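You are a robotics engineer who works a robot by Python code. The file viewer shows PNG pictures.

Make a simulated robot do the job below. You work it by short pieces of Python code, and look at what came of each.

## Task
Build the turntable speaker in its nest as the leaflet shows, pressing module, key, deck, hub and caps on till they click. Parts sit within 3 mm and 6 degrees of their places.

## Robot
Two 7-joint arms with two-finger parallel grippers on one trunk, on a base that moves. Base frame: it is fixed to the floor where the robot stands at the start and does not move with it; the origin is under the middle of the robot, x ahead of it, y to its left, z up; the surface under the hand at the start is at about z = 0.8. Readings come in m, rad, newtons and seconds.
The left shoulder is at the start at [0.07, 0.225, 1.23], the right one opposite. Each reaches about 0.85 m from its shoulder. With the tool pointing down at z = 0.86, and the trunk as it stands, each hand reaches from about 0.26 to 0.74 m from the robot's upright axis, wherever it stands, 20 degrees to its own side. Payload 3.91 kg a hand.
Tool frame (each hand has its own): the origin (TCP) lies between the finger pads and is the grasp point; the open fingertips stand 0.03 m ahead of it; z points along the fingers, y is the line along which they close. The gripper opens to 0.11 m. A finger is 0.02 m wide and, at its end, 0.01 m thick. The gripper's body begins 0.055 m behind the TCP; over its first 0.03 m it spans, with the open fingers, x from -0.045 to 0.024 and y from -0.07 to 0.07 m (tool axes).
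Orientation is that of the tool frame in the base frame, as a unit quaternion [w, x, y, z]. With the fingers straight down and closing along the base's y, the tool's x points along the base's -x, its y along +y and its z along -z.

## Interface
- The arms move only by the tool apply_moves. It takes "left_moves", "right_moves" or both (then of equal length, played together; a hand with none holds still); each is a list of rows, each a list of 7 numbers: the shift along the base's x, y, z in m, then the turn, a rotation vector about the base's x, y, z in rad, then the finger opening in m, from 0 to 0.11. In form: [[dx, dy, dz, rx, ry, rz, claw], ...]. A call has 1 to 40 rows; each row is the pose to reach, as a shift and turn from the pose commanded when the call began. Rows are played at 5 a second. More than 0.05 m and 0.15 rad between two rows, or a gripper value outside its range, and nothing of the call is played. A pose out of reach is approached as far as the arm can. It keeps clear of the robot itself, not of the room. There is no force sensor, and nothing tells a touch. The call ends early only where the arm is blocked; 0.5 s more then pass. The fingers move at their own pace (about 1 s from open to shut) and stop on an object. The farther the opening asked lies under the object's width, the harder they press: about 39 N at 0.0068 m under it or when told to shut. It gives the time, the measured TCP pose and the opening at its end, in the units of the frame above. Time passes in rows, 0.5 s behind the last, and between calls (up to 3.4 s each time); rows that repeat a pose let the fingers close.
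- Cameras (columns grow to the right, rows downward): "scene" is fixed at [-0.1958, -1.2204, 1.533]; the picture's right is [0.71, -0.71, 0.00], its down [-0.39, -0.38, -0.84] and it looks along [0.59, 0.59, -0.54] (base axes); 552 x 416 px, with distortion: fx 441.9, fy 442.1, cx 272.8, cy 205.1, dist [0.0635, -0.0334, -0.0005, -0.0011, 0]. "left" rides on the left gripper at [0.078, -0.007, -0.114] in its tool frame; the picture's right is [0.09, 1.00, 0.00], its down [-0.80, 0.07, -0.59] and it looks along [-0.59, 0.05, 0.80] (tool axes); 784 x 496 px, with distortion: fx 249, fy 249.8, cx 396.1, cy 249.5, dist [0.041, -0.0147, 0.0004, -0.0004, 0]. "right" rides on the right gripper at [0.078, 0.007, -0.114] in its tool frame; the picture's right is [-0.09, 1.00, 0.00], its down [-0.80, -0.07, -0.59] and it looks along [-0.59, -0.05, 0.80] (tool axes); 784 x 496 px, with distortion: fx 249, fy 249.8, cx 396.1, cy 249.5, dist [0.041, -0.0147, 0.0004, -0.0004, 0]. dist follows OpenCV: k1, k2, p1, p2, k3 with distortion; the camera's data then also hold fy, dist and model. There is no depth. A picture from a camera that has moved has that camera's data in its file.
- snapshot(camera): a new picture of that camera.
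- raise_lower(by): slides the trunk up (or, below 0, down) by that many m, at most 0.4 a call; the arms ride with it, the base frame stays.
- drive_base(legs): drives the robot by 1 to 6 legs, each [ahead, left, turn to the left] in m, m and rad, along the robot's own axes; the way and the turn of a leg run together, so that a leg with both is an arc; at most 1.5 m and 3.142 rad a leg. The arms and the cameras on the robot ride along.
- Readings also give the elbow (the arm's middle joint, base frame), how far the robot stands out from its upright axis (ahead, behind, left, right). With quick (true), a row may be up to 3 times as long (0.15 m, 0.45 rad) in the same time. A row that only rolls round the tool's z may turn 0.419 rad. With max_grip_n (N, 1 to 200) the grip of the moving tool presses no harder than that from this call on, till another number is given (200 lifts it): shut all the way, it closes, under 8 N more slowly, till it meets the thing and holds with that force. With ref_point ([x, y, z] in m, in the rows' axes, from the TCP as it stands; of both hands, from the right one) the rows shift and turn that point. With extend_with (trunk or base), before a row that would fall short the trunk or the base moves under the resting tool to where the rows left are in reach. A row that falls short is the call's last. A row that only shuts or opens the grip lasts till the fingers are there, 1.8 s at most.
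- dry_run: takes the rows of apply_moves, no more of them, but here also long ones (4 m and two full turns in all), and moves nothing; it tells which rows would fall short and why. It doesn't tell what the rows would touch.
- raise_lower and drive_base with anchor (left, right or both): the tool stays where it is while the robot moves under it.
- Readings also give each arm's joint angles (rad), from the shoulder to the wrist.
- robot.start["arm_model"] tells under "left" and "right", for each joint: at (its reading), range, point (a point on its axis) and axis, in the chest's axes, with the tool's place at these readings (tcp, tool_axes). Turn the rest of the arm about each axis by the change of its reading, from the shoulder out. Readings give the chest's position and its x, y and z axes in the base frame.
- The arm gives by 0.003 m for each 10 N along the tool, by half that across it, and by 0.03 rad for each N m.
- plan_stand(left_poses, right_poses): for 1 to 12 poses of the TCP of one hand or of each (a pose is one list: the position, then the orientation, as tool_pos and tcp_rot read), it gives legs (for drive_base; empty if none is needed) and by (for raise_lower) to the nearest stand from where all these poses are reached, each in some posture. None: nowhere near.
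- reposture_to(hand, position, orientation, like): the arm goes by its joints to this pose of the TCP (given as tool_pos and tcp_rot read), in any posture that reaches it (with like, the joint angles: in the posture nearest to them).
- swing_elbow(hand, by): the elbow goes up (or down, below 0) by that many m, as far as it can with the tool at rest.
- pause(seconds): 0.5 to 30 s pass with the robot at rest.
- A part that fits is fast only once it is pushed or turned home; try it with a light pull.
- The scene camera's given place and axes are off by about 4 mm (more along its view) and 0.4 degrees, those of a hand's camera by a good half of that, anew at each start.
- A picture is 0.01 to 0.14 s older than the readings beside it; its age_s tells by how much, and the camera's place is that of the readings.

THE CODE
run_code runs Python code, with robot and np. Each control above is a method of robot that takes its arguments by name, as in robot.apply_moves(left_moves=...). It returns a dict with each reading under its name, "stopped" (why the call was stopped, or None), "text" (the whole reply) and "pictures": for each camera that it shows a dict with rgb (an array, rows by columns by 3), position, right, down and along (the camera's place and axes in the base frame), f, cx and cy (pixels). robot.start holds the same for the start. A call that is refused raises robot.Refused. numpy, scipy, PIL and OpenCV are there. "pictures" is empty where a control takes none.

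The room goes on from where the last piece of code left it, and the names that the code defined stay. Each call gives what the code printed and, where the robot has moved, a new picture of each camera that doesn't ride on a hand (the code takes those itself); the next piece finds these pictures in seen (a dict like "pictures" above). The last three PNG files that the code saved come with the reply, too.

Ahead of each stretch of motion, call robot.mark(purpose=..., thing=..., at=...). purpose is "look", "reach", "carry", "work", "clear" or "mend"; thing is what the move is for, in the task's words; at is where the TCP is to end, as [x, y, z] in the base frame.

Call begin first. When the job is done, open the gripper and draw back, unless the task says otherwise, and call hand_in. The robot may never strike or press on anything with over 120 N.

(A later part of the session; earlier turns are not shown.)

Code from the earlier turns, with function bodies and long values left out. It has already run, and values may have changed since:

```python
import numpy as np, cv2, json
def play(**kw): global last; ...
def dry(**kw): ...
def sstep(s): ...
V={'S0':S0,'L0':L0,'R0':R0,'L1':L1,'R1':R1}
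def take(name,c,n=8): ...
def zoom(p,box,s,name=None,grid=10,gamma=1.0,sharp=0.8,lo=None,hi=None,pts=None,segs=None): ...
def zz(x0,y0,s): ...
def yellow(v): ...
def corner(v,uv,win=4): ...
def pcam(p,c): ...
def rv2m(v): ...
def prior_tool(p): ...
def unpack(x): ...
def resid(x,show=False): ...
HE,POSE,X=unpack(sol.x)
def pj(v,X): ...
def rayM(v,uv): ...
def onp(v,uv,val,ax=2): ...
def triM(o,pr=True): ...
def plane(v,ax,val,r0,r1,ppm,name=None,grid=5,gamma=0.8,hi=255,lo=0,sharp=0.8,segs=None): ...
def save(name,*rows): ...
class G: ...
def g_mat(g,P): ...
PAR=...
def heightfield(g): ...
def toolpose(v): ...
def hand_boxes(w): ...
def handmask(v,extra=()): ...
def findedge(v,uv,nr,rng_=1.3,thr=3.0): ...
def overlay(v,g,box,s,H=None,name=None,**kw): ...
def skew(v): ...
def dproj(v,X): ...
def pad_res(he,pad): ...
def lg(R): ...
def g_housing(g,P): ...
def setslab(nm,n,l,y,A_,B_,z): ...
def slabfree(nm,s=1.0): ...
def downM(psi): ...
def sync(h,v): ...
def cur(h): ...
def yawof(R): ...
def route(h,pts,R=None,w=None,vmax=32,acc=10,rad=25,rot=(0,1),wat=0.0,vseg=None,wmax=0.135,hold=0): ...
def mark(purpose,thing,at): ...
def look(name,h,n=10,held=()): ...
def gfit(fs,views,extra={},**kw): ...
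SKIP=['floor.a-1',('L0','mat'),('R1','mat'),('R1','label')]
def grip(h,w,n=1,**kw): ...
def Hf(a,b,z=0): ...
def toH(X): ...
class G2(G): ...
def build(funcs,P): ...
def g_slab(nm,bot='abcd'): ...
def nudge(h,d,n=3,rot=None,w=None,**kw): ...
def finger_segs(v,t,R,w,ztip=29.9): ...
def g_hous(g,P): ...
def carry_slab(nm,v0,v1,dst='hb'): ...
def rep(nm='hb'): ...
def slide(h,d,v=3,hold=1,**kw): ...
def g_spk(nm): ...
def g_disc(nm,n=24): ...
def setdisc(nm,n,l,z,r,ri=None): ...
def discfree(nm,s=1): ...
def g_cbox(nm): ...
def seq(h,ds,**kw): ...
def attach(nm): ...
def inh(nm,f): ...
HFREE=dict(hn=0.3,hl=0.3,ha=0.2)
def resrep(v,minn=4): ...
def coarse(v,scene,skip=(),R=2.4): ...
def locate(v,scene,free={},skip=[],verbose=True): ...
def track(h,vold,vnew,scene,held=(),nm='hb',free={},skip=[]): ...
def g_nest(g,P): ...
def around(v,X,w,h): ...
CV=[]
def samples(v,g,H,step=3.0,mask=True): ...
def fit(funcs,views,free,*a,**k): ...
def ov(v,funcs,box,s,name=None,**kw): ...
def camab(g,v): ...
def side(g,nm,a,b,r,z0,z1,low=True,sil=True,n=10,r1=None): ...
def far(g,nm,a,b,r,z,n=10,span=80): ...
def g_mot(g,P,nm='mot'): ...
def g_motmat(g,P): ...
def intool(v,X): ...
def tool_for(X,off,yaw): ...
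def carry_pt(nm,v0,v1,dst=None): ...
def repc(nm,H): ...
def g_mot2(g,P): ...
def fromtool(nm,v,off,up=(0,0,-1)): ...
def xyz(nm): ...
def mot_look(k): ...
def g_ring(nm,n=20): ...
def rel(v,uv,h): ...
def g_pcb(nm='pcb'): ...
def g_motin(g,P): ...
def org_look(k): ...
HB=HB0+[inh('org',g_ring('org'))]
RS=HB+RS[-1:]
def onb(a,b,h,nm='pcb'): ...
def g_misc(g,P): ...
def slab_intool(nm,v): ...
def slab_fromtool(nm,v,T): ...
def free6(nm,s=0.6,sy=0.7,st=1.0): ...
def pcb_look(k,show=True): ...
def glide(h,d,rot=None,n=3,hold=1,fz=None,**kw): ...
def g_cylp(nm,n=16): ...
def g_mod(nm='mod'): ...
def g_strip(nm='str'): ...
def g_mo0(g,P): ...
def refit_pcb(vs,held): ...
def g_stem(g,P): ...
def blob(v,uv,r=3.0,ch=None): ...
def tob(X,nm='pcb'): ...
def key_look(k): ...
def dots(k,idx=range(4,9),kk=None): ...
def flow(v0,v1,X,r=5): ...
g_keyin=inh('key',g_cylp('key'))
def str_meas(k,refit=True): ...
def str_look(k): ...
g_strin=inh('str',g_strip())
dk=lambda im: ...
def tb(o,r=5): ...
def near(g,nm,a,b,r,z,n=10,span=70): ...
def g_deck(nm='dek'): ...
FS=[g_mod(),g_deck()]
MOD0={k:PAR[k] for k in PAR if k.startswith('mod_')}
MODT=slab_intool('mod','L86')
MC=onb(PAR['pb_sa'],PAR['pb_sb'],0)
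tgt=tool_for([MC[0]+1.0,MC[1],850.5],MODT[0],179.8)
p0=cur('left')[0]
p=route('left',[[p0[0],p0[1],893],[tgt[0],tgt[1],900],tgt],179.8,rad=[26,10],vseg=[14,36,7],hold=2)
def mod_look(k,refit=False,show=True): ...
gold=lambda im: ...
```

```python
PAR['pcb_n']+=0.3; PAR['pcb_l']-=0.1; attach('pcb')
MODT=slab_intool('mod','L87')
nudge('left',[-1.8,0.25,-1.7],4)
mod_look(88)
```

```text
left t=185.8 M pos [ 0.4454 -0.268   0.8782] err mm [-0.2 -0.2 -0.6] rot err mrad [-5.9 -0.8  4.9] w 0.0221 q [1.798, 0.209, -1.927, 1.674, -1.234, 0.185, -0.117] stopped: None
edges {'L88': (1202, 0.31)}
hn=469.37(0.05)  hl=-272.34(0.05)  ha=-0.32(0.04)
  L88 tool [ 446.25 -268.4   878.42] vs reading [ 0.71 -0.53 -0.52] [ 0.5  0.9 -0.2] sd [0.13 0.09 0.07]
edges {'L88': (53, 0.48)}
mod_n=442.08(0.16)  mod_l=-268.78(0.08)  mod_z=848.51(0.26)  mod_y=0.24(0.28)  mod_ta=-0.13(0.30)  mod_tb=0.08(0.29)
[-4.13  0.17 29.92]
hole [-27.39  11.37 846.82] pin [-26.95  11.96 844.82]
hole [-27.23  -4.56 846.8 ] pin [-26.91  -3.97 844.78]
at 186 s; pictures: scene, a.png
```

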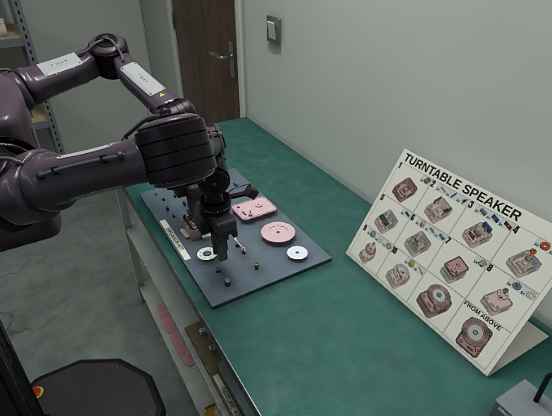

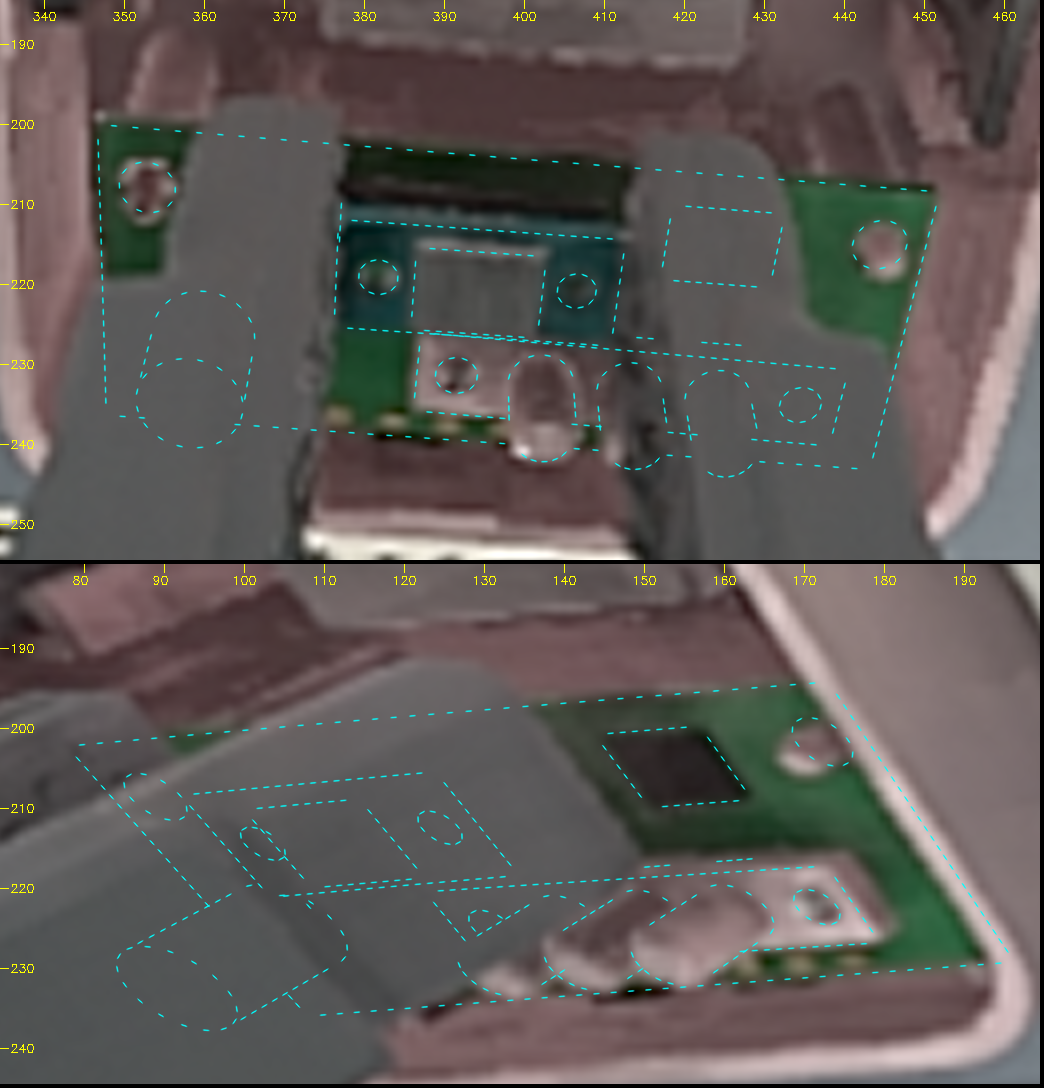

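```python
seq('left',[(0.25,0.55,-0.4),(0.25,0.55,-1.2),(0.25,0.55,-2.4),(0.25,0.55,-3.6),(0.25,0.55,-3.6)])
mod_look(89); print(cur('left')[0])
save('b.png',[zoom(V['L89'],(370,200,420,235),18,gamma=0.6,hi=160,pts=[pj('L89',onb(PAR['pb_sa'],PAR['pb_sb']+s_*PAR['md_hb'],6.3)) for s_ in (1,-1)])])
```

```text
left t=187.0 M pos [ 0.4465 -0.2684  0.875 ] err mm [ 0.7 -1.2 -0.2] rot err mrad [-5.9 -0.8  4.9] w 0.0221 q [1.791, 0.206, -1.932, 1.667, -1.229, 0.18, -0.122] stopped: None
edges {'L89': (1193, 0.35)}
hn=469.33(0.05)  hl=-272.37(0.05)  ha=-0.30(0.04)
  L89 tool [ 446.93 -268.15  874.93] vs reading [ 0.85  0.04 -0.28] [-0.5  1.3 -0.2] sd [0.13 0.09 0.07]
edges {'L89': (51, 0.34)}
mod_n=442.74(0.16)  mod_l=-268.48(0.08)  mod_z=845.02(0.26)  mod_y=0.25(0.28)  mod_ta=-0.12(0.30)  mod_tb=0.09(0.29)
[-4.17  0.13 29.92]
hole [-26.69  11.72 843.33] pin [-26.9   12.   844.82]
hole [-26.54  -4.21 843.3 ] pin [-26.88  -3.93 844.78]
[ 445.83395014 -267.2552164   875.1510782 ]
at 187 s; pictures: scene, a.png, b.png
```

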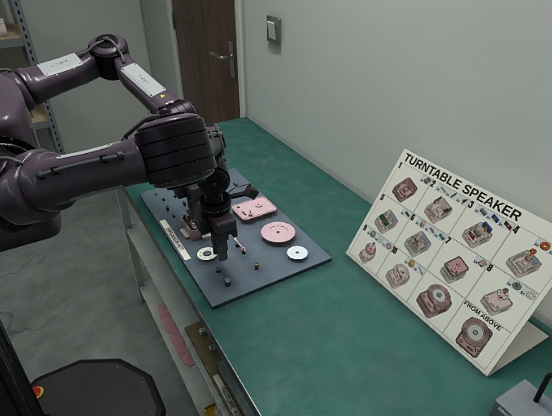

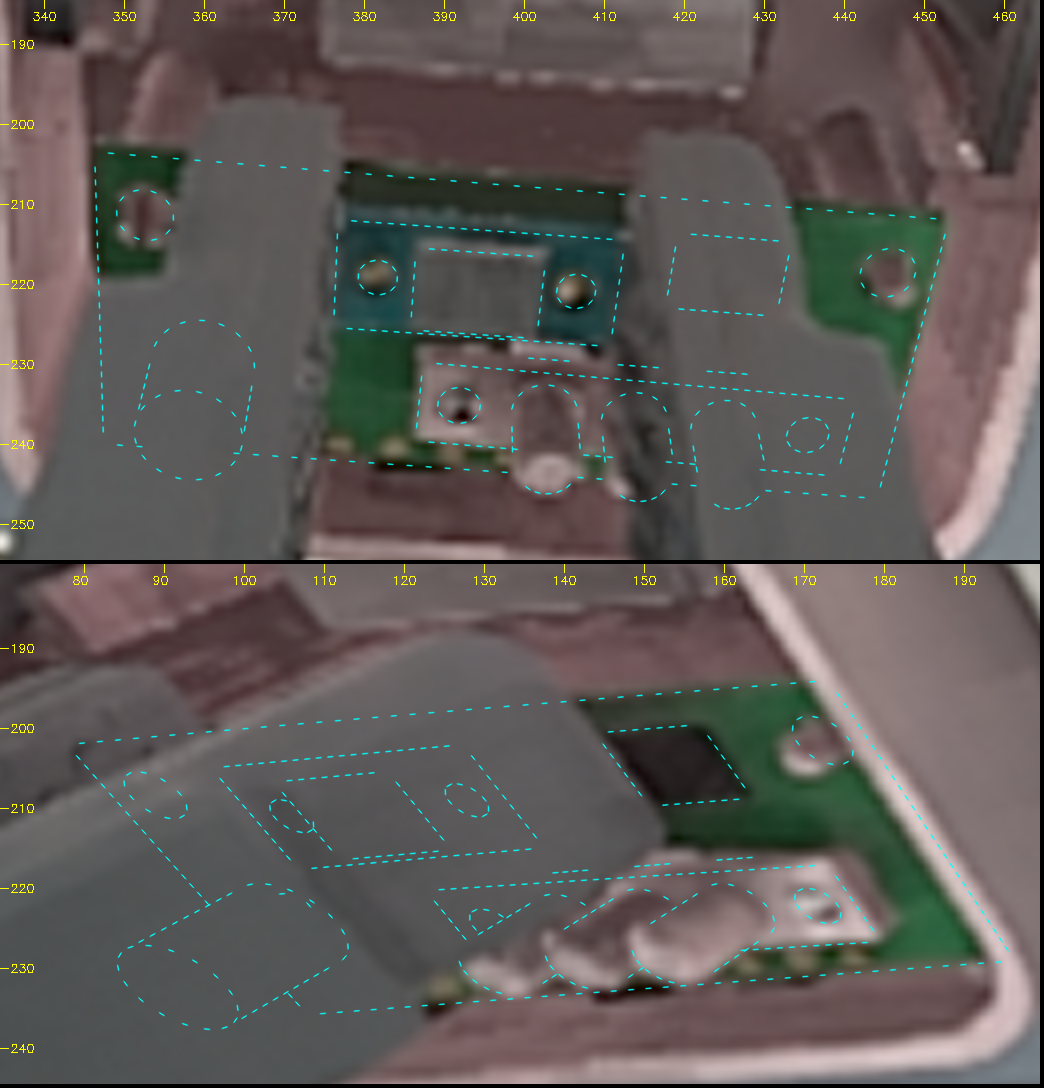

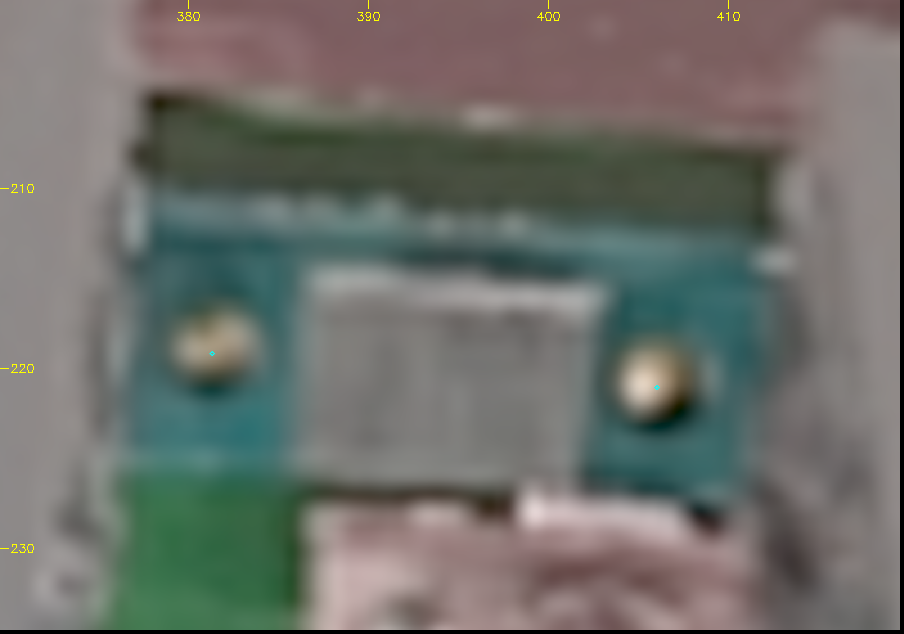

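```python
mark('work','module',[446.7,-268.1,872.4])
seq('left',[(-0.2,0,-1.4),(-0.3,0,-2.8),(-0.4,0,-4.2),(-0.5,0,-5.6),(-0.5,0,-6.8),(-0.5,0,-6.8)])
mod_look(90); print(cur('left')[0])
save('b.png',[zoom(V['L90'],(370,200,420,235),18,gamma=0.6,hi=160,pts=[pj('L90',onb(PAR['pb_sa'],PAR['pb_sb']+s_*PAR['md_hb'],6.3)) for s_ in (1,-1)])])
```

```text
left t=188.3 M pos [ 0.446  -0.2664  0.8727] err mm [0.7 0.9 4.3] rot err mrad [-7.7 -3.   4.9] w 0.0221 q [1.801, 0.204, -1.951, 1.67, -1.208, 0.187, -0.117] stopped: None
edges {'L90': (1200, 0.36)}
hn=469.35(0.05)  hl=-272.39(0.05)  ha=-0.30(0.04)
  L90 tool [ 446.8  -267.44  873.42] vs reading [ 0.63 -0.59  0.59] [-0.3  1.4 -0.2] sd [0.13 0.08 0.07]
edges {'L90': (52, 0.53)}
mod_n=442.71(0.16)  mod_l=-267.79(0.09)  mod_z=843.42(0.26)  mod_y=0.21(0.28)  mod_ta=0.00(0.30)  mod_tb=-0.04(0.29)
[-4.13  0.08 30.  ]
hole [-26.73  12.43 841.71] pin [-26.92  12.02 844.82]
hole [-26.59  -3.5  841.72] pin [-26.89  -3.91 844.78]
[ 445.33395014 -267.2552164   868.3510782 ]
at 188 s; pictures: scene, a.png, b.png
```

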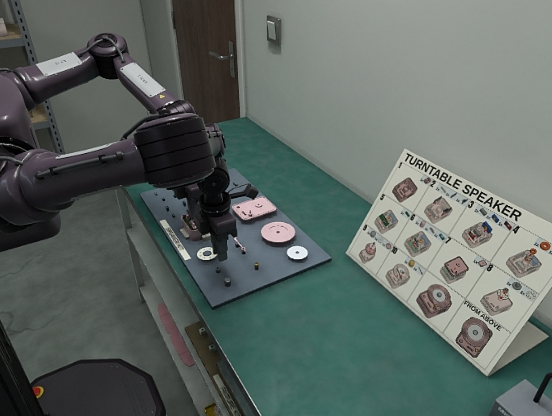

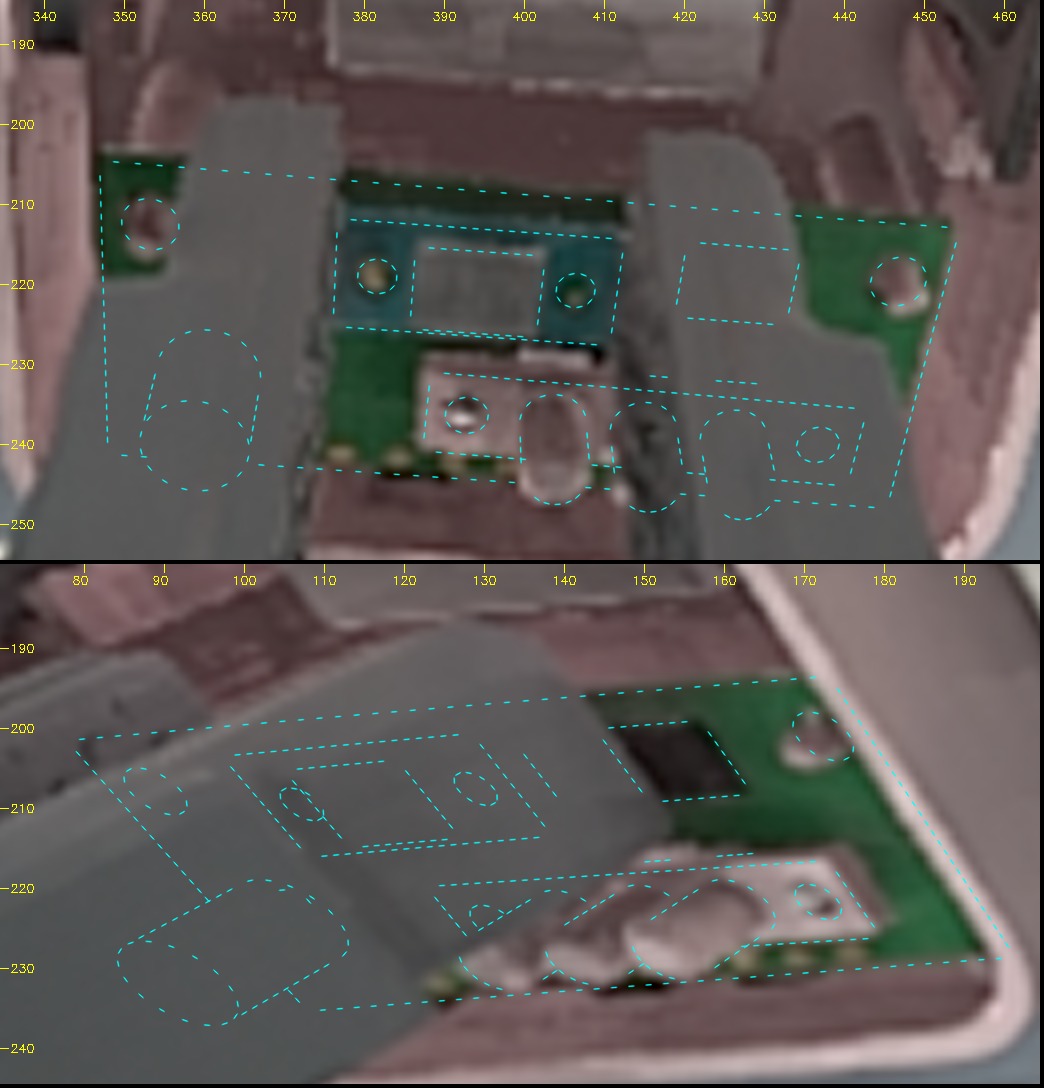

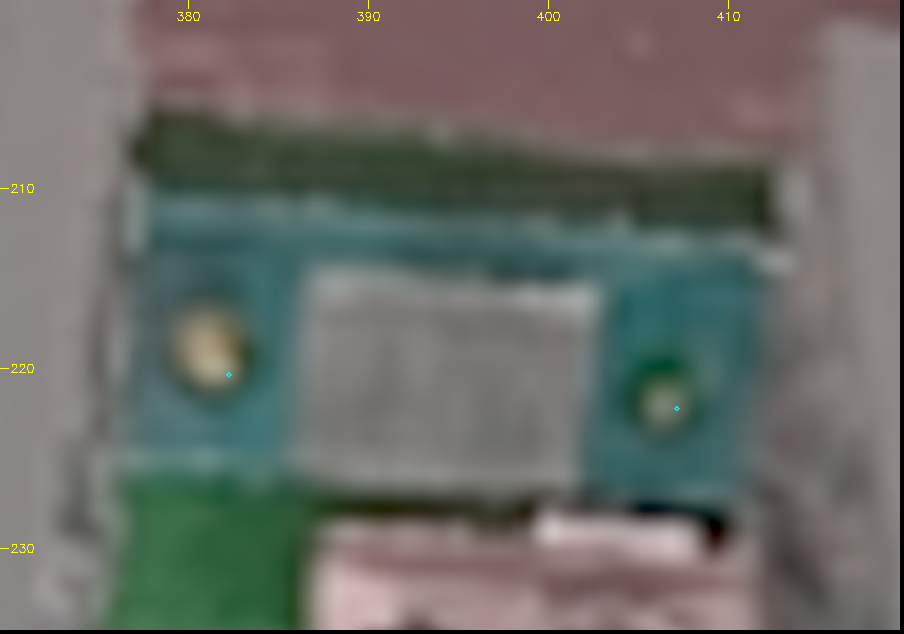

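```python
for k,v in MOD0.items(): PAR[k.replace('mod_','md0_')]=v
def g_modb(g,P):
    g_mod('md0')(g,P); A,B=P['md_A']/2,P['md_B']/2; z=P['md0_z']-P['md_t']
    g.line('bot_r',(-A,-B,z),(A,-B,z)); g.line('bot_b',(A,-B,z),(A,B,z)); g.line('bot_f',(-A,B,z),(-A,B-5,z)); g.line('bot_l',(-A,B,z),(A,B,z))
ims=[]
for t in (1.6,2.6):
    PAR['md_t']=t; CV[:]=['L54']; g=build([g_modb],PAR); sel=[i for i,n in enumerate(g.name) if n.startswith(('bot_','md0_top'))]
    ims.append([zoom(V[v],around(v,xyz('md0'),w,36),9,gamma=0.6,segs=[pj(v,g.seg[i]) for i in sel]) for v,w in (('L69',60),('L39',56))])
save('a.png',*ims,[zoom(V[v],around(v,xyz('md0'),w,36),9,gamma=0.6) for v,w in (('L69',60),('L39',56))])
```

```text
at 188 s; pictures: a.png
```

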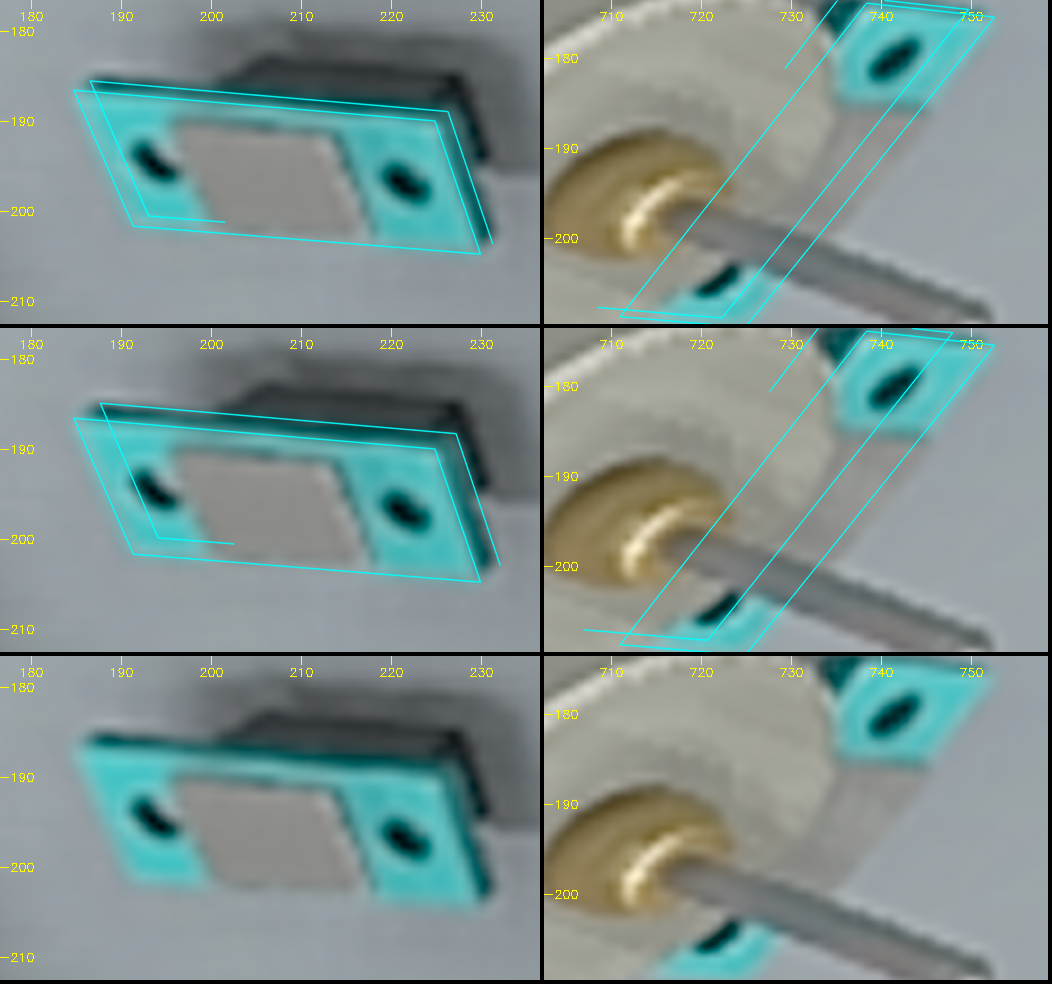

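```python
seq('left',[(-0.1,-0.3,-1.2),(-0.2,-0.5,-2.4),(-0.2,-0.5,-2.4)])
mod_look(91); print(cur('left')[0])
save('b.png',[zoom(V[v],(370,200,420,235),11,gamma=0.6,hi=160) for v in ('L90','L91')])
```

```text
left t=189.0 M pos [ 0.4461 -0.2667  0.8724] err mm [0.9 1.1 6.4] rot err mrad [-3.7 -2.5  2.9] w 0.0222 q [1.799, 0.197, -1.953, 1.663, -1.211, 0.188, -0.117] stopped: None
edges {'L91': (1174, 0.35)}
hn=469.38(0.05)  hl=-272.48(0.05)  ha=-0.28(0.04)
  L91 tool [ 446.87 -267.77  873.09] vs reading [ 0.6  -1.21  0.06] [-0.3  1.5  0.6] sd [0.13 0.08 0.07]
edges {'L91': (49, 0.46)}
mod_n=442.77(0.16)  mod_l=-267.88(0.09)  mod_z=843.12(0.26)  mod_y=0.22(0.28)  mod_ta=-0.04(0.30)  mod_tb=0.17(0.29)
[-4.12 -0.05 29.97]
hole [-26.69  12.45 841.45] pin [-26.94  12.12 844.82]
hole [-26.56  -3.48 841.4 ] pin [-26.92  -3.81 844.78]
[ 445.13395014 -267.7552164   865.9510782 ]
at 189 s; pictures: scene, a.png, b.png
```

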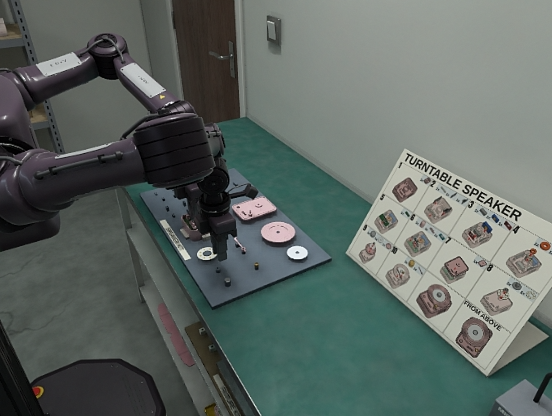

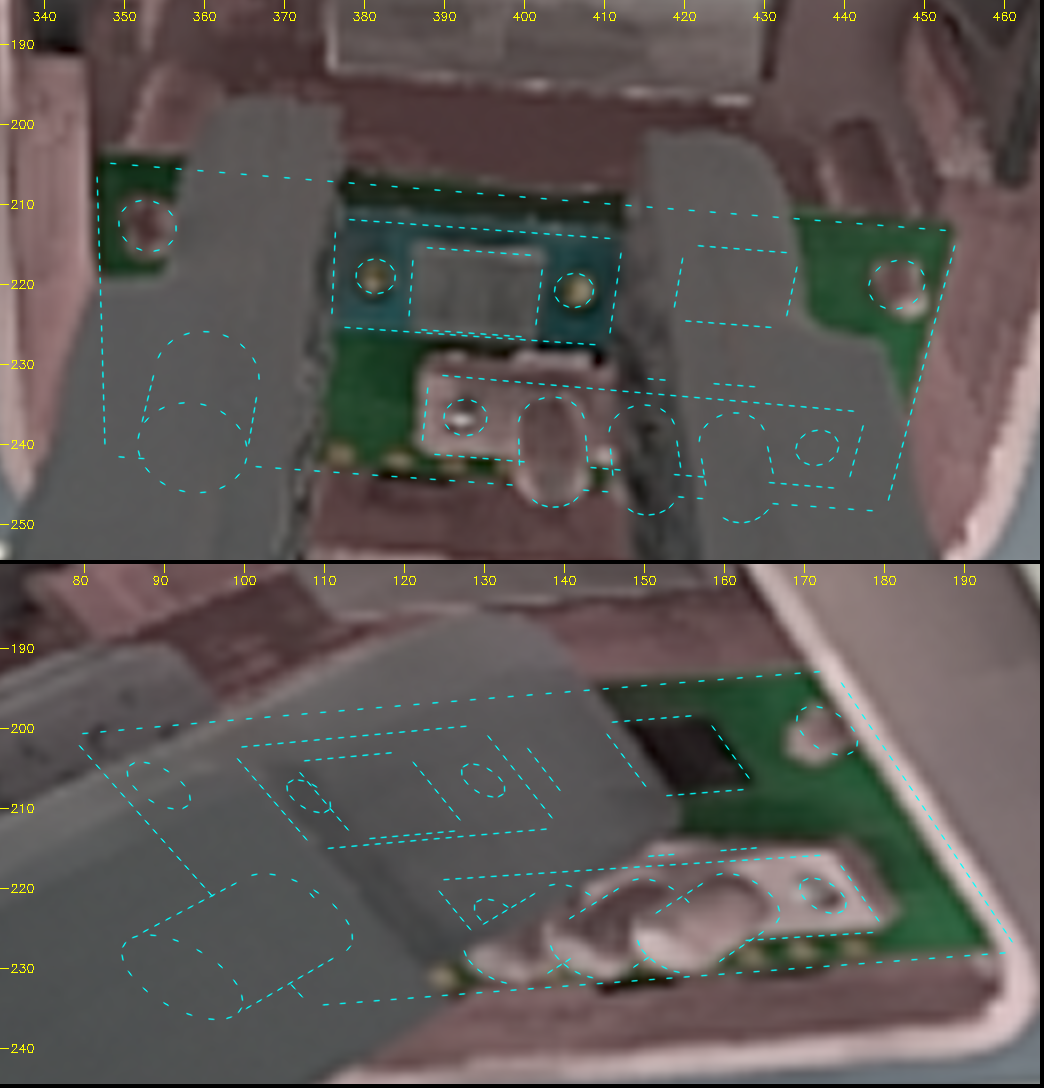

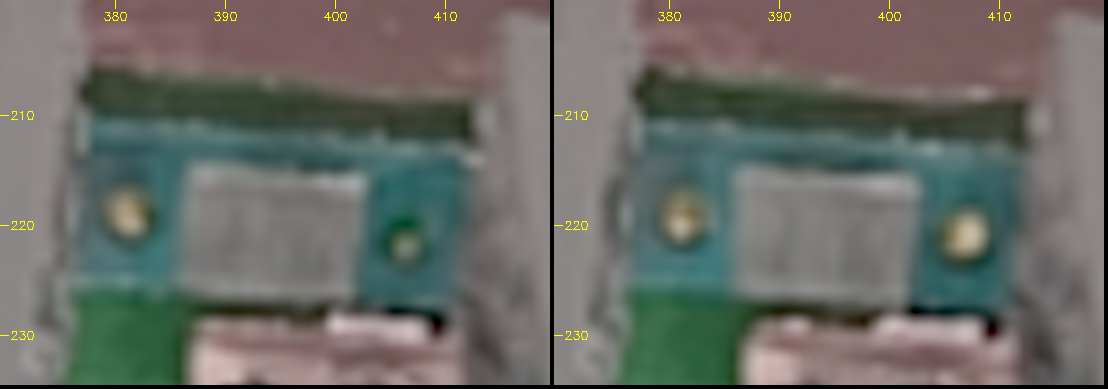

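```python
seq('left',[(0.3,0.1,3),(0.6,0.2,6),(0.7,0.2,8.2),(0.7,0.2,8.8),(0.7,0.2,8.8)])
mod_look(92); print(cur('left')[0])
for nm,X in [('chip',onb(7.9,-21,0.8)),('strip',onb(-3.4,-24,5))]: print(nm,flow('R91','R92',X,6))
print(flow('L91','L92',onb(-3.4,4,5),6))
```

```text
left t=190.4 M pos [ 0.4459 -0.2681  0.8756] err mm [ 0.1 -0.6  0.8] rot err mrad [-5.7 -2.8  6.9] w 0.0222 q [1.805, 0.204, -1.948, 1.674, -1.213, 0.188, -0.115] stopped: None
edges {'L92': (1204, 0.34)}
hn=469.60(0.05)  hl=-272.48(0.05)  ha=-0.36(0.04)
  L92 tool [ 446.93 -267.85  874.87] vs reading [ 0.36 -0.45 -0.15] [-0.1  2.8 -1.2] sd [0.13 0.09 0.07]
edges {'L92': (51, 0.41)}
mod_n=442.76(0.16)  mod_l=-268.13(0.09)  mod_z=844.98(0.26)  mod_y=0.19(0.27)  mod_ta=-0.08(0.30)  mod_tb=0.06(0.29)
[-4.17  0.08 29.89]
hole [-26.94  12.14 843.28] pin [-27.18  12.07 844.82]
hole [-26.79  -3.79 843.27] pin [-27.14  -3.86 844.78]
[ 445.83395014 -267.5552164   874.7510782 ]
chip [ 0.93 -1.9   1.1 ]
strip [ 0.9 -1.4  1.3]
[0.97 0.3  1.5 ]
at 190 s; pictures: scene, a.png
```

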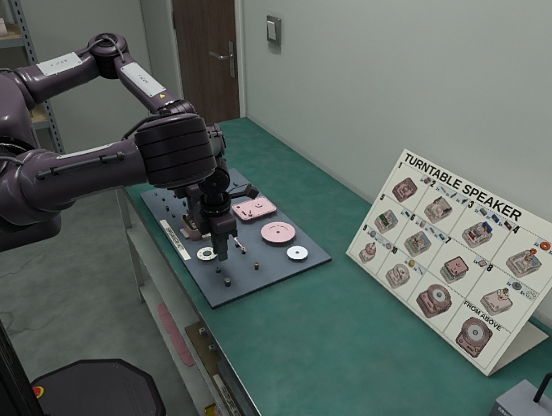

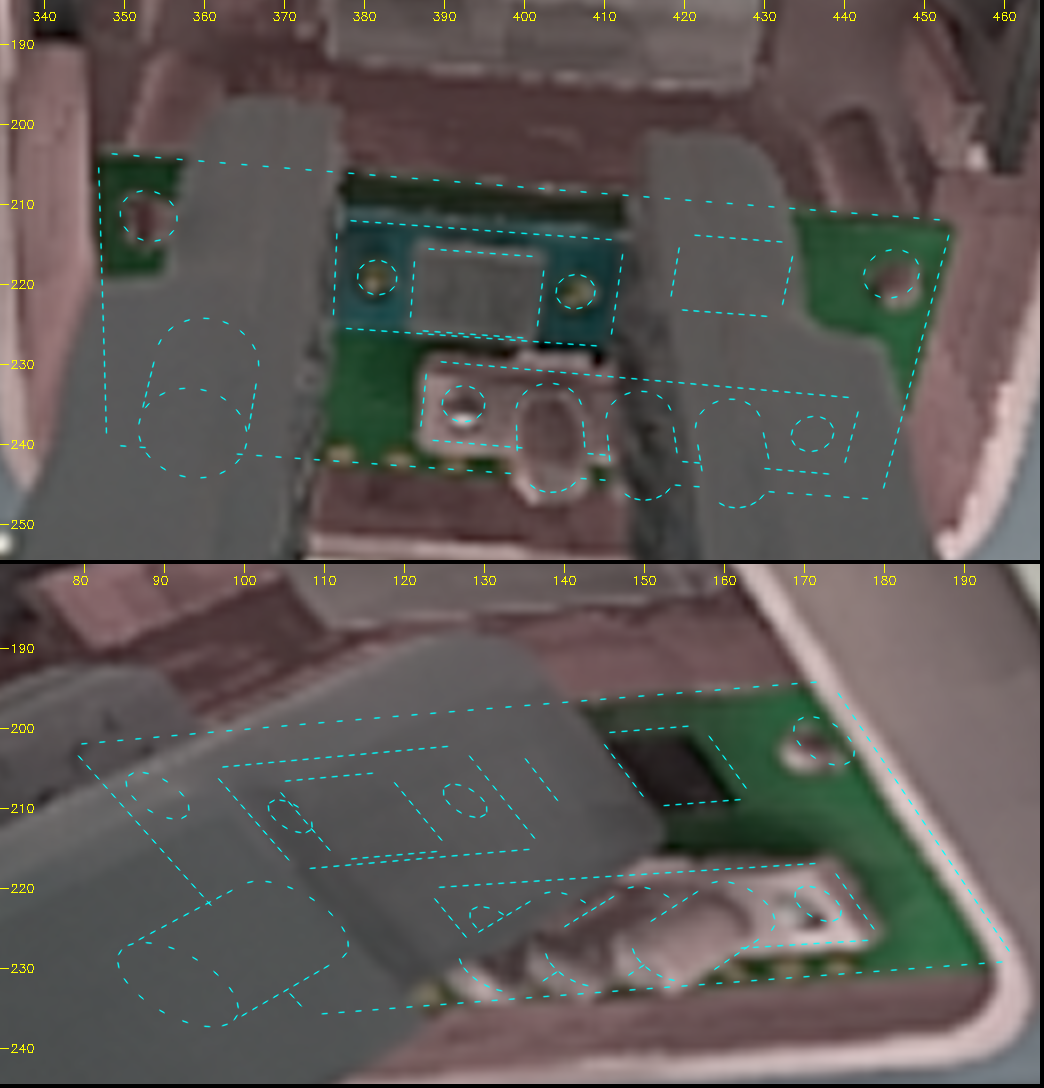

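```python
nudge('left',[0,-0.2,-1.6],3)
mark('clear','module',[446.8,-268,900])
grip('left',26.5)
look('L93','left'); locate('L93',HB,HFREE); look('R93','right'); locate('R93',RS,verbose=False)
PAR.update(mod_z=843.1,mod_ta=0,mod_tb=0)
fit([g_mod()],['L93'],{'mod_n':0.5,'mod_l':0.5,'mod_y':0.4,'mod_z':0.1},pose_free=[],thr=2); print(np.round(toH(xyz('mod')),2))
fit([g_strip()],['L93','R93'],free6('str',0.5,0.5,0.3),pose_free=[],thr=2,skip=['str_hole','str_top.a1']); print(np.round(toH(xyz('str')),2)); 
sc=[g_pcb(),g_mod(),g_keyin,g_strip()]
save('a.png',[ov('L93',sc,(335,185,465,255),8,gamma=0.7)],[ov('R93',sc,(70,180,200,245),8,gamma=0.7)])
```

```text
left t=191.0 M pos [ 0.4455 -0.2682  0.8735] err mm [-0.3 -0.4  0.3] rot err mrad [-5.7 -2.8  6.9] w 0.0222 q [1.801, 0.202, -1.95, 1.67, -1.211, 0.187, -0.115] stopped: None
left t=191.8 M pos [ 0.4469 -0.2679  0.8723] err mm [ 1.1 -0.1 -0.9] rot err mrad [-5.9 -0.8  4.9] w 0.0259 q [1.799, 0.199, -1.95, 1.667, -1.211, 0.188, -0.117] stopped: None
edges {'L93': (1183, 0.36)}
hn=469.57(0.05)  hl=-272.42(0.05)  ha=-0.44(0.04)
  L93 tool [ 447.34 -268.45  872.69] vs reading [ 0.12 -0.76 -0.15] [ 0.7  1.  -0.6] sd [0.13 0.08 0.07]
edges {'L93': (52, 0.39)}
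mod_n=442.57(0.09)  mod_l=-268.06(0.09)  mod_y=0.14(0.34)  mod_z=843.10(0.10)
[-27.04   4.15 843.1 ]
edges {'L93': (26, 0.44), 'R93': (26, 0.36)}
str_n=430.28(0.09)  str_l=-283.06(0.09)  str_z=843.35(0.12)  str_y=-0.43(0.36)  str_ta=0.10(0.29)  str_tb=0.16(0.28)
[-39.2  -10.95 843.35]
at 192 s; pictures: scene, a.png
```

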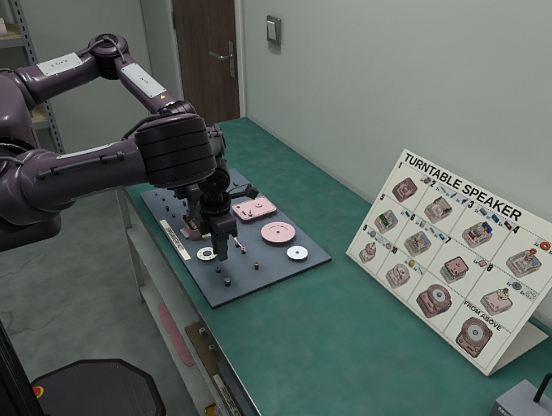

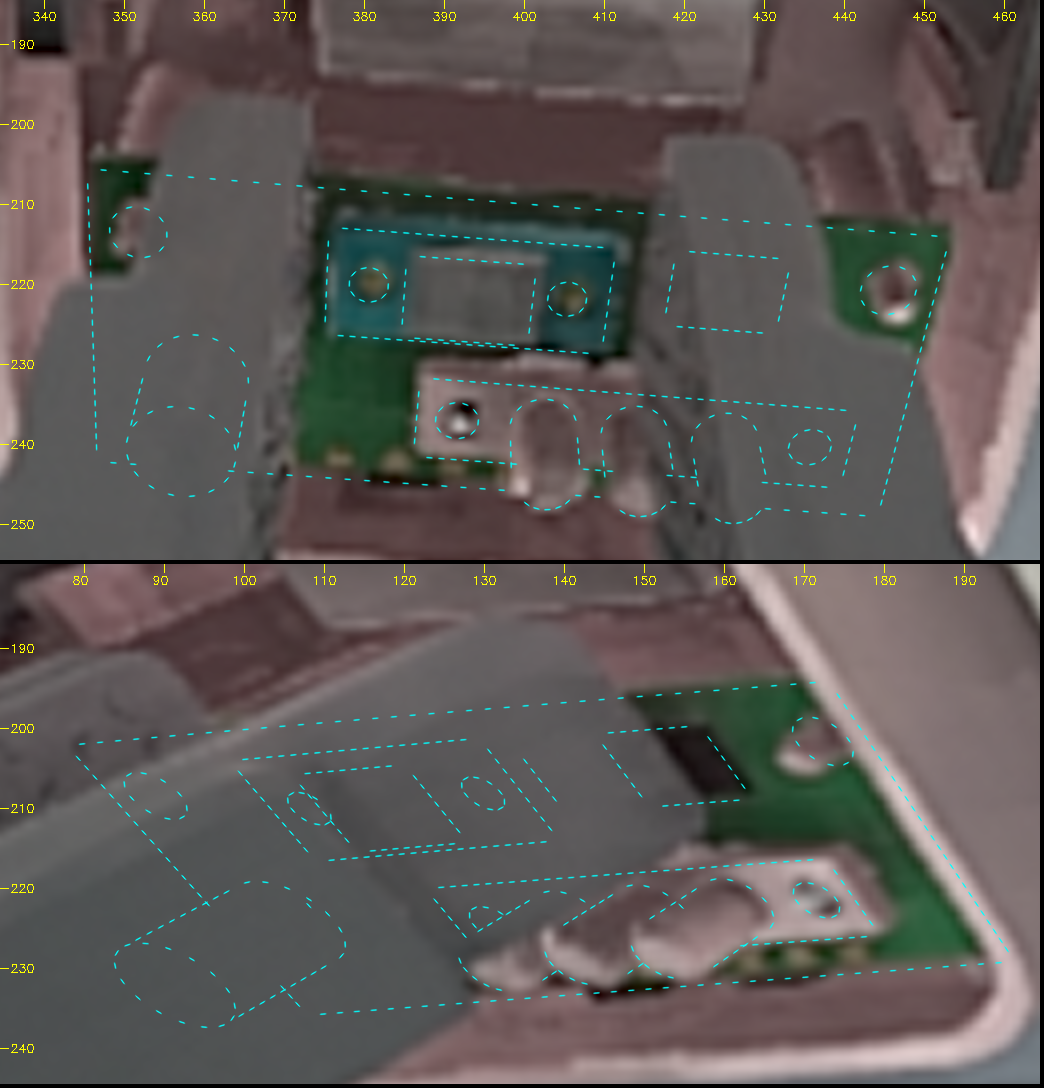

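```python
attach('mod'); attach('str')
best=[]
for v in V:
    if v not in POSE: continue
    for nm,X in (('L',[621.6,-231,825]),('R',[621.6,-315,825]),('F',[566,-273,825])):
        c=(np.array(X)-POSE[v][0])@POSE[v][1]
        if c[2]<20: continue
        uv=pj(v,X); d=POSE[v][0]-X; nrm={'L':[0,1,0],'R':[0,-1,0],'F':[-1,0,0]}[nm]
        if 0<uv[0]<784 and 0<uv[1]<(330 if abs(uv[0]-392)>250 else 275) and d@nrm>0: best.append((round(np.linalg.norm(pj(v,np.array(X)+[0,0,1])-uv),2),round(np.degrees(np.arctan2(d@nrm,d[2]))),v,nm,np.round(uv)))
for b in sorted(best,key=lambda b:-b[1])[:14]: print(b)
save('a.png',[zoom(V['L84'],(600,240,700,330),11,gamma=0.55,hi=170)])
save('b.png',[zoom(V['L77'],(670,190,784,320),9,gamma=0.55,hi=170)])
```

```text
(np.float64(1.84), 60, 'L77', 'L', array([741., 247.]))
(np.float64(1.85), 60, 'L78', 'L', array([740., 249.]))
(np.float64(1.49), 55, 'L84', 'L', array([652., 270.]))
(np.float64(1.52), 55, 'L85', 'L', array([654., 271.]))
(np.float64(1.51), 55, 'L86', 'L', array([654., 270.]))
(np.float64(0.29), 52, 'S0', 'R', array([261., 215.]))
(np.float64(0.57), 50, 'R1', 'R', array([651., 258.]))
(np.float64(1.13), 43, 'L8', 'F', array([598., 214.]))
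(np.float64(1.13), 43, 'L9', 'F', array([598., 214.]))
(np.float64(1.13), 43, 'L10', 'F', array([598., 213.]))
(np.float64(1.13), 43, 'L11', 'F', array([597., 213.]))
(np.float64(1.13), 43, 'L12', 'F', array([597., 213.]))
(np.float64(1.02), 41, 'L7', 'F', array([587., 208.]))
(np.float64(26.04), 41, 'R28', 'R', array([284., 123.]))
at 192 s; pictures: a.png, b.png
```

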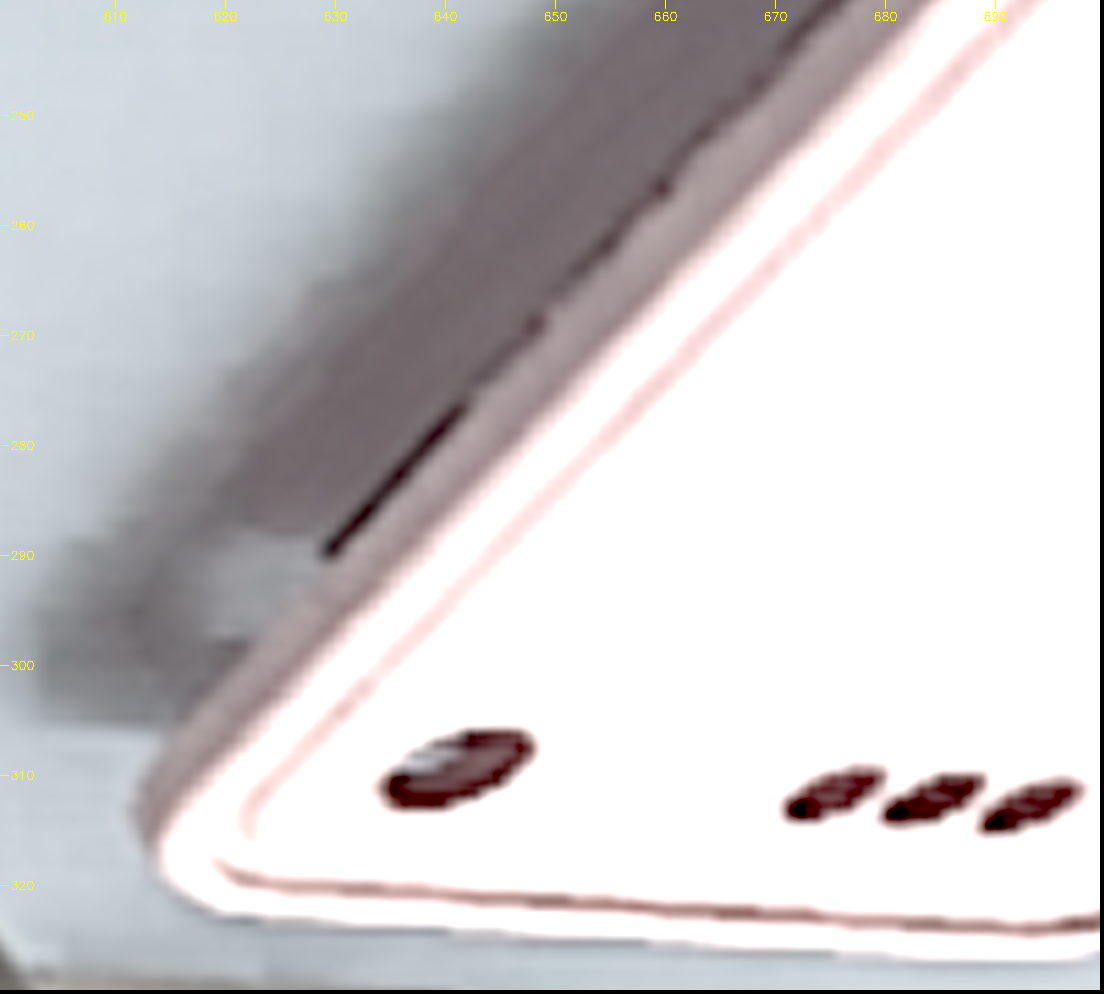

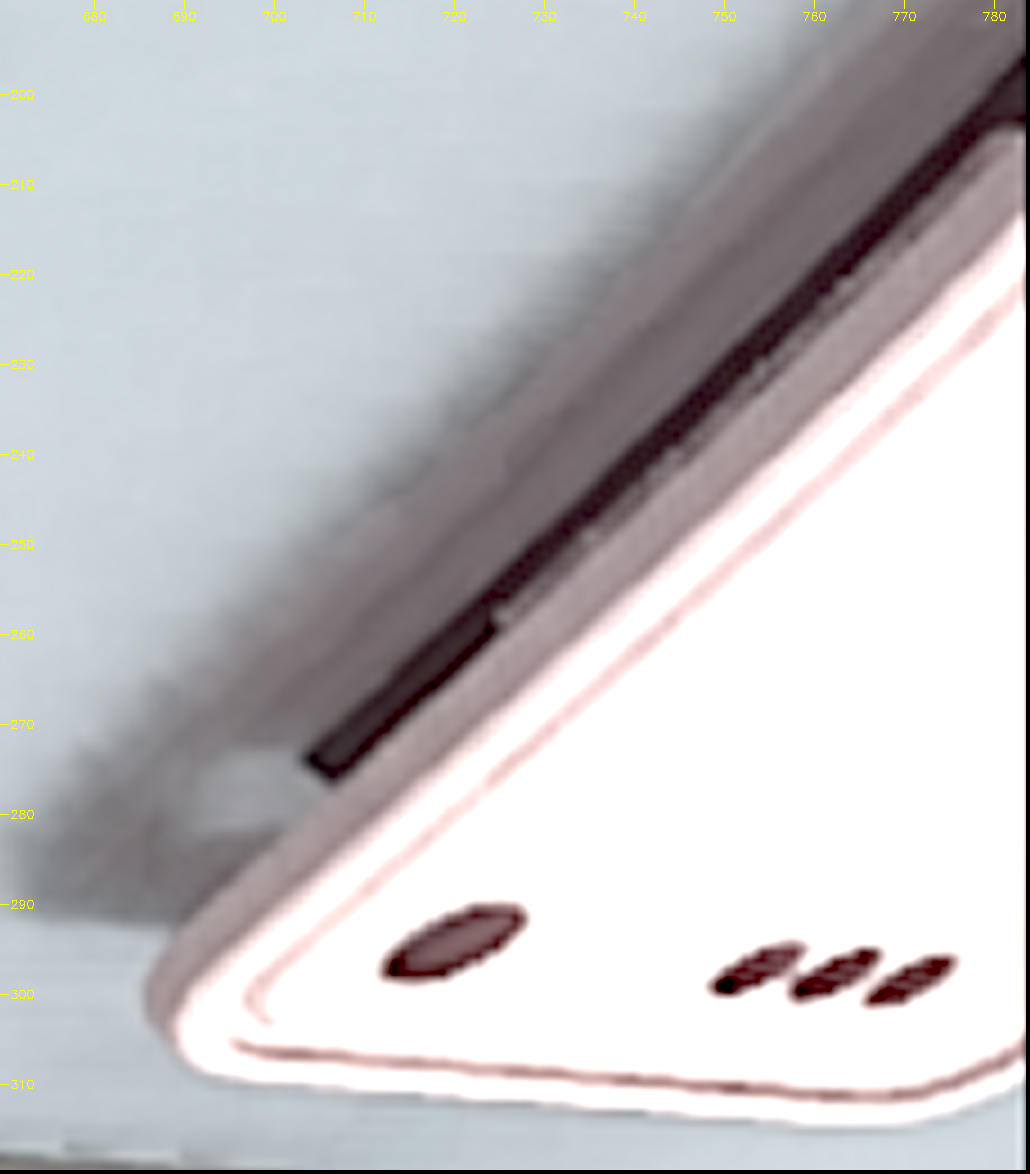

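```python
lo=PAR['dek_l']+PAR['dk_B']
save('a.png',[plane('L77',1,lo,(812,832),(562,662),11,gamma=0.55,hi=170)],[plane('L77',1,lo-2.7,(812,832),(562,662),11,gamma=0.55,hi=170)],[plane('L84',1,lo,(812,832),(562,662),11,gamma=0.55,hi=170)],[plane('L10',0,PAR['dek_n']-PAR['dk_A'],(812,832),(-323,-223),11,gamma=0.55,hi=200)])
p0=toolpose('L93')[0]; sync('left','L93')
tgt=xyz('dek')+[0,0.1,-2.5+32.2]
p=route('left',[[p0[0],p0[1],903],[tgt[0],tgt[1],897],tgt],179.8,w=98,wat=0.2,rad=[10,24],vseg=[12,32,10],hold=2)
dry(left=p); print(len(p))
```

```text
every row is in reach
14
at 192 s; pictures: scene, a.png
```

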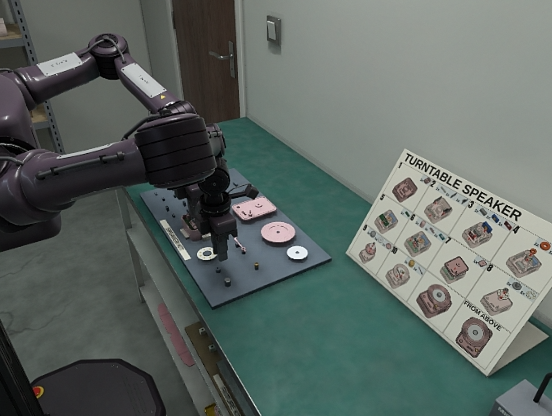

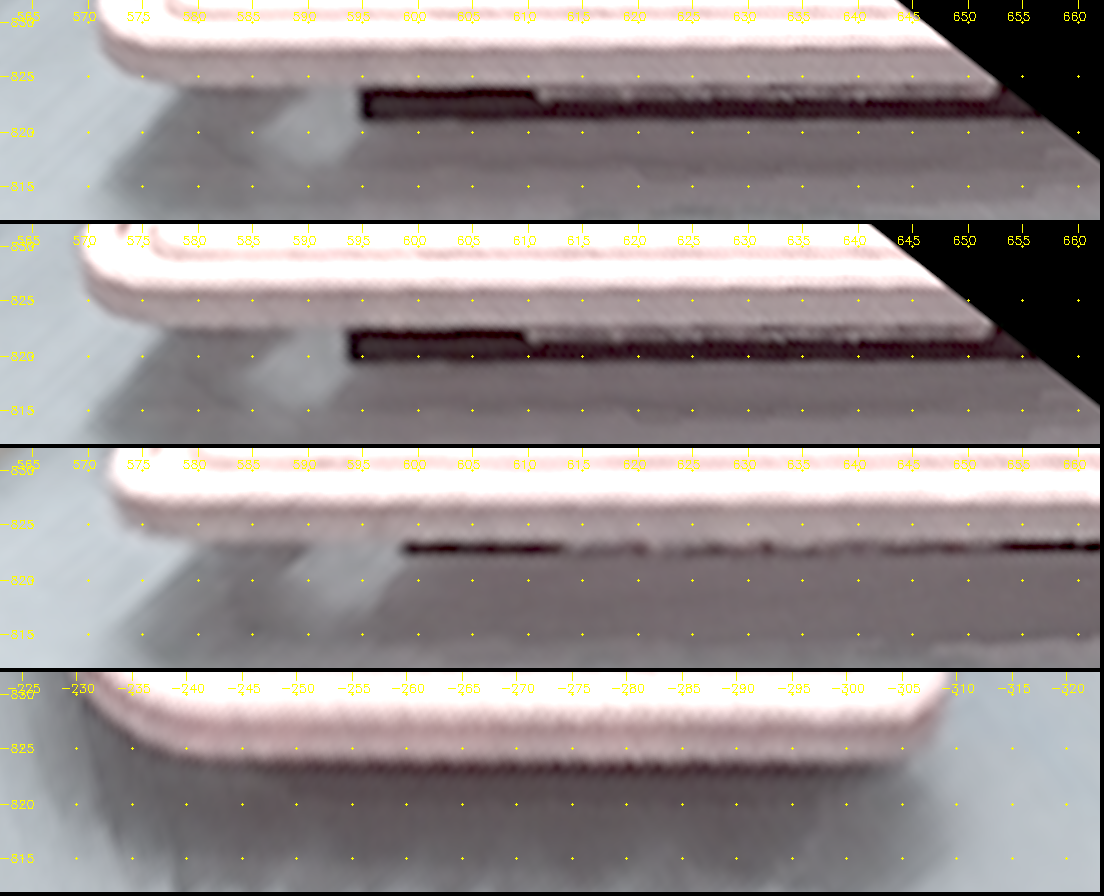

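```python
tgt=xyz('dek')+[0,0.1,-3.0+32.2]
p=route('left',[[p0[0],p0[1],903],[tgt[0],tgt[1],897],tgt],179.8,w=98,wat=0.17,rad=[10,22],vseg=[12,30,9],hold=2)
mark('reach','deck',tgt); play(left=p)
look('L94','left'); look('R94','right'); locate('R94',RS)
FS=[g_deck()]; CV[:]=['L94']; print(coarse('L94',FS)); fit(FS,['L94'],{},skip=SKIP)
print(np.round(slab_intool('dek','L94'),3))
save('a.png',[zoom(V['L94'],(0,0,784,330),1.6,grid=50)],[ov('L94',FS,(280,110,520,285),5,gamma=1)])
save('b.png',[zoom(V['R94'],(0,50,260,290),4.5,gamma=0.75)])
```

```text
left t=195.7 M pos [ 0.6207 -0.2735  0.8578] err mm [-0.9 -0.5  0.6] rot err mrad [ 0.5 -4.  -1.3] w 0.0977 q [1.665, -0.253, -2.299, 0.583, -1.176, 0.661, -0.642] stopped: None
edges {'R94': (1161, 0.32)}
  R94 tool [ 431.61 -457.86  890.39] vs reading [ 1.   -1.13 -0.53] [-0.8  1.3 -0.7] sd [0.14 0.09 0.09]
[-0.9 -0.3  0.3]
edges {'L94': (226, 0.4)}
  L94 tool [ 619.75 -273.5   857.82] vs reading [-0.71 -0.11  0.37] [-0.2  2.5 -0.7] sd [0.15 0.18 0.14]
[[ 1.8750e+00 -3.6000e-01  2.9839e+01]
 [ 1.0000e+00 -1.0000e-03 -1.0000e-03]
 [-1.0000e-03 -1.0000e+00  0.0000e+00]]
at 196 s; pictures: scene, a.png, b.png
```

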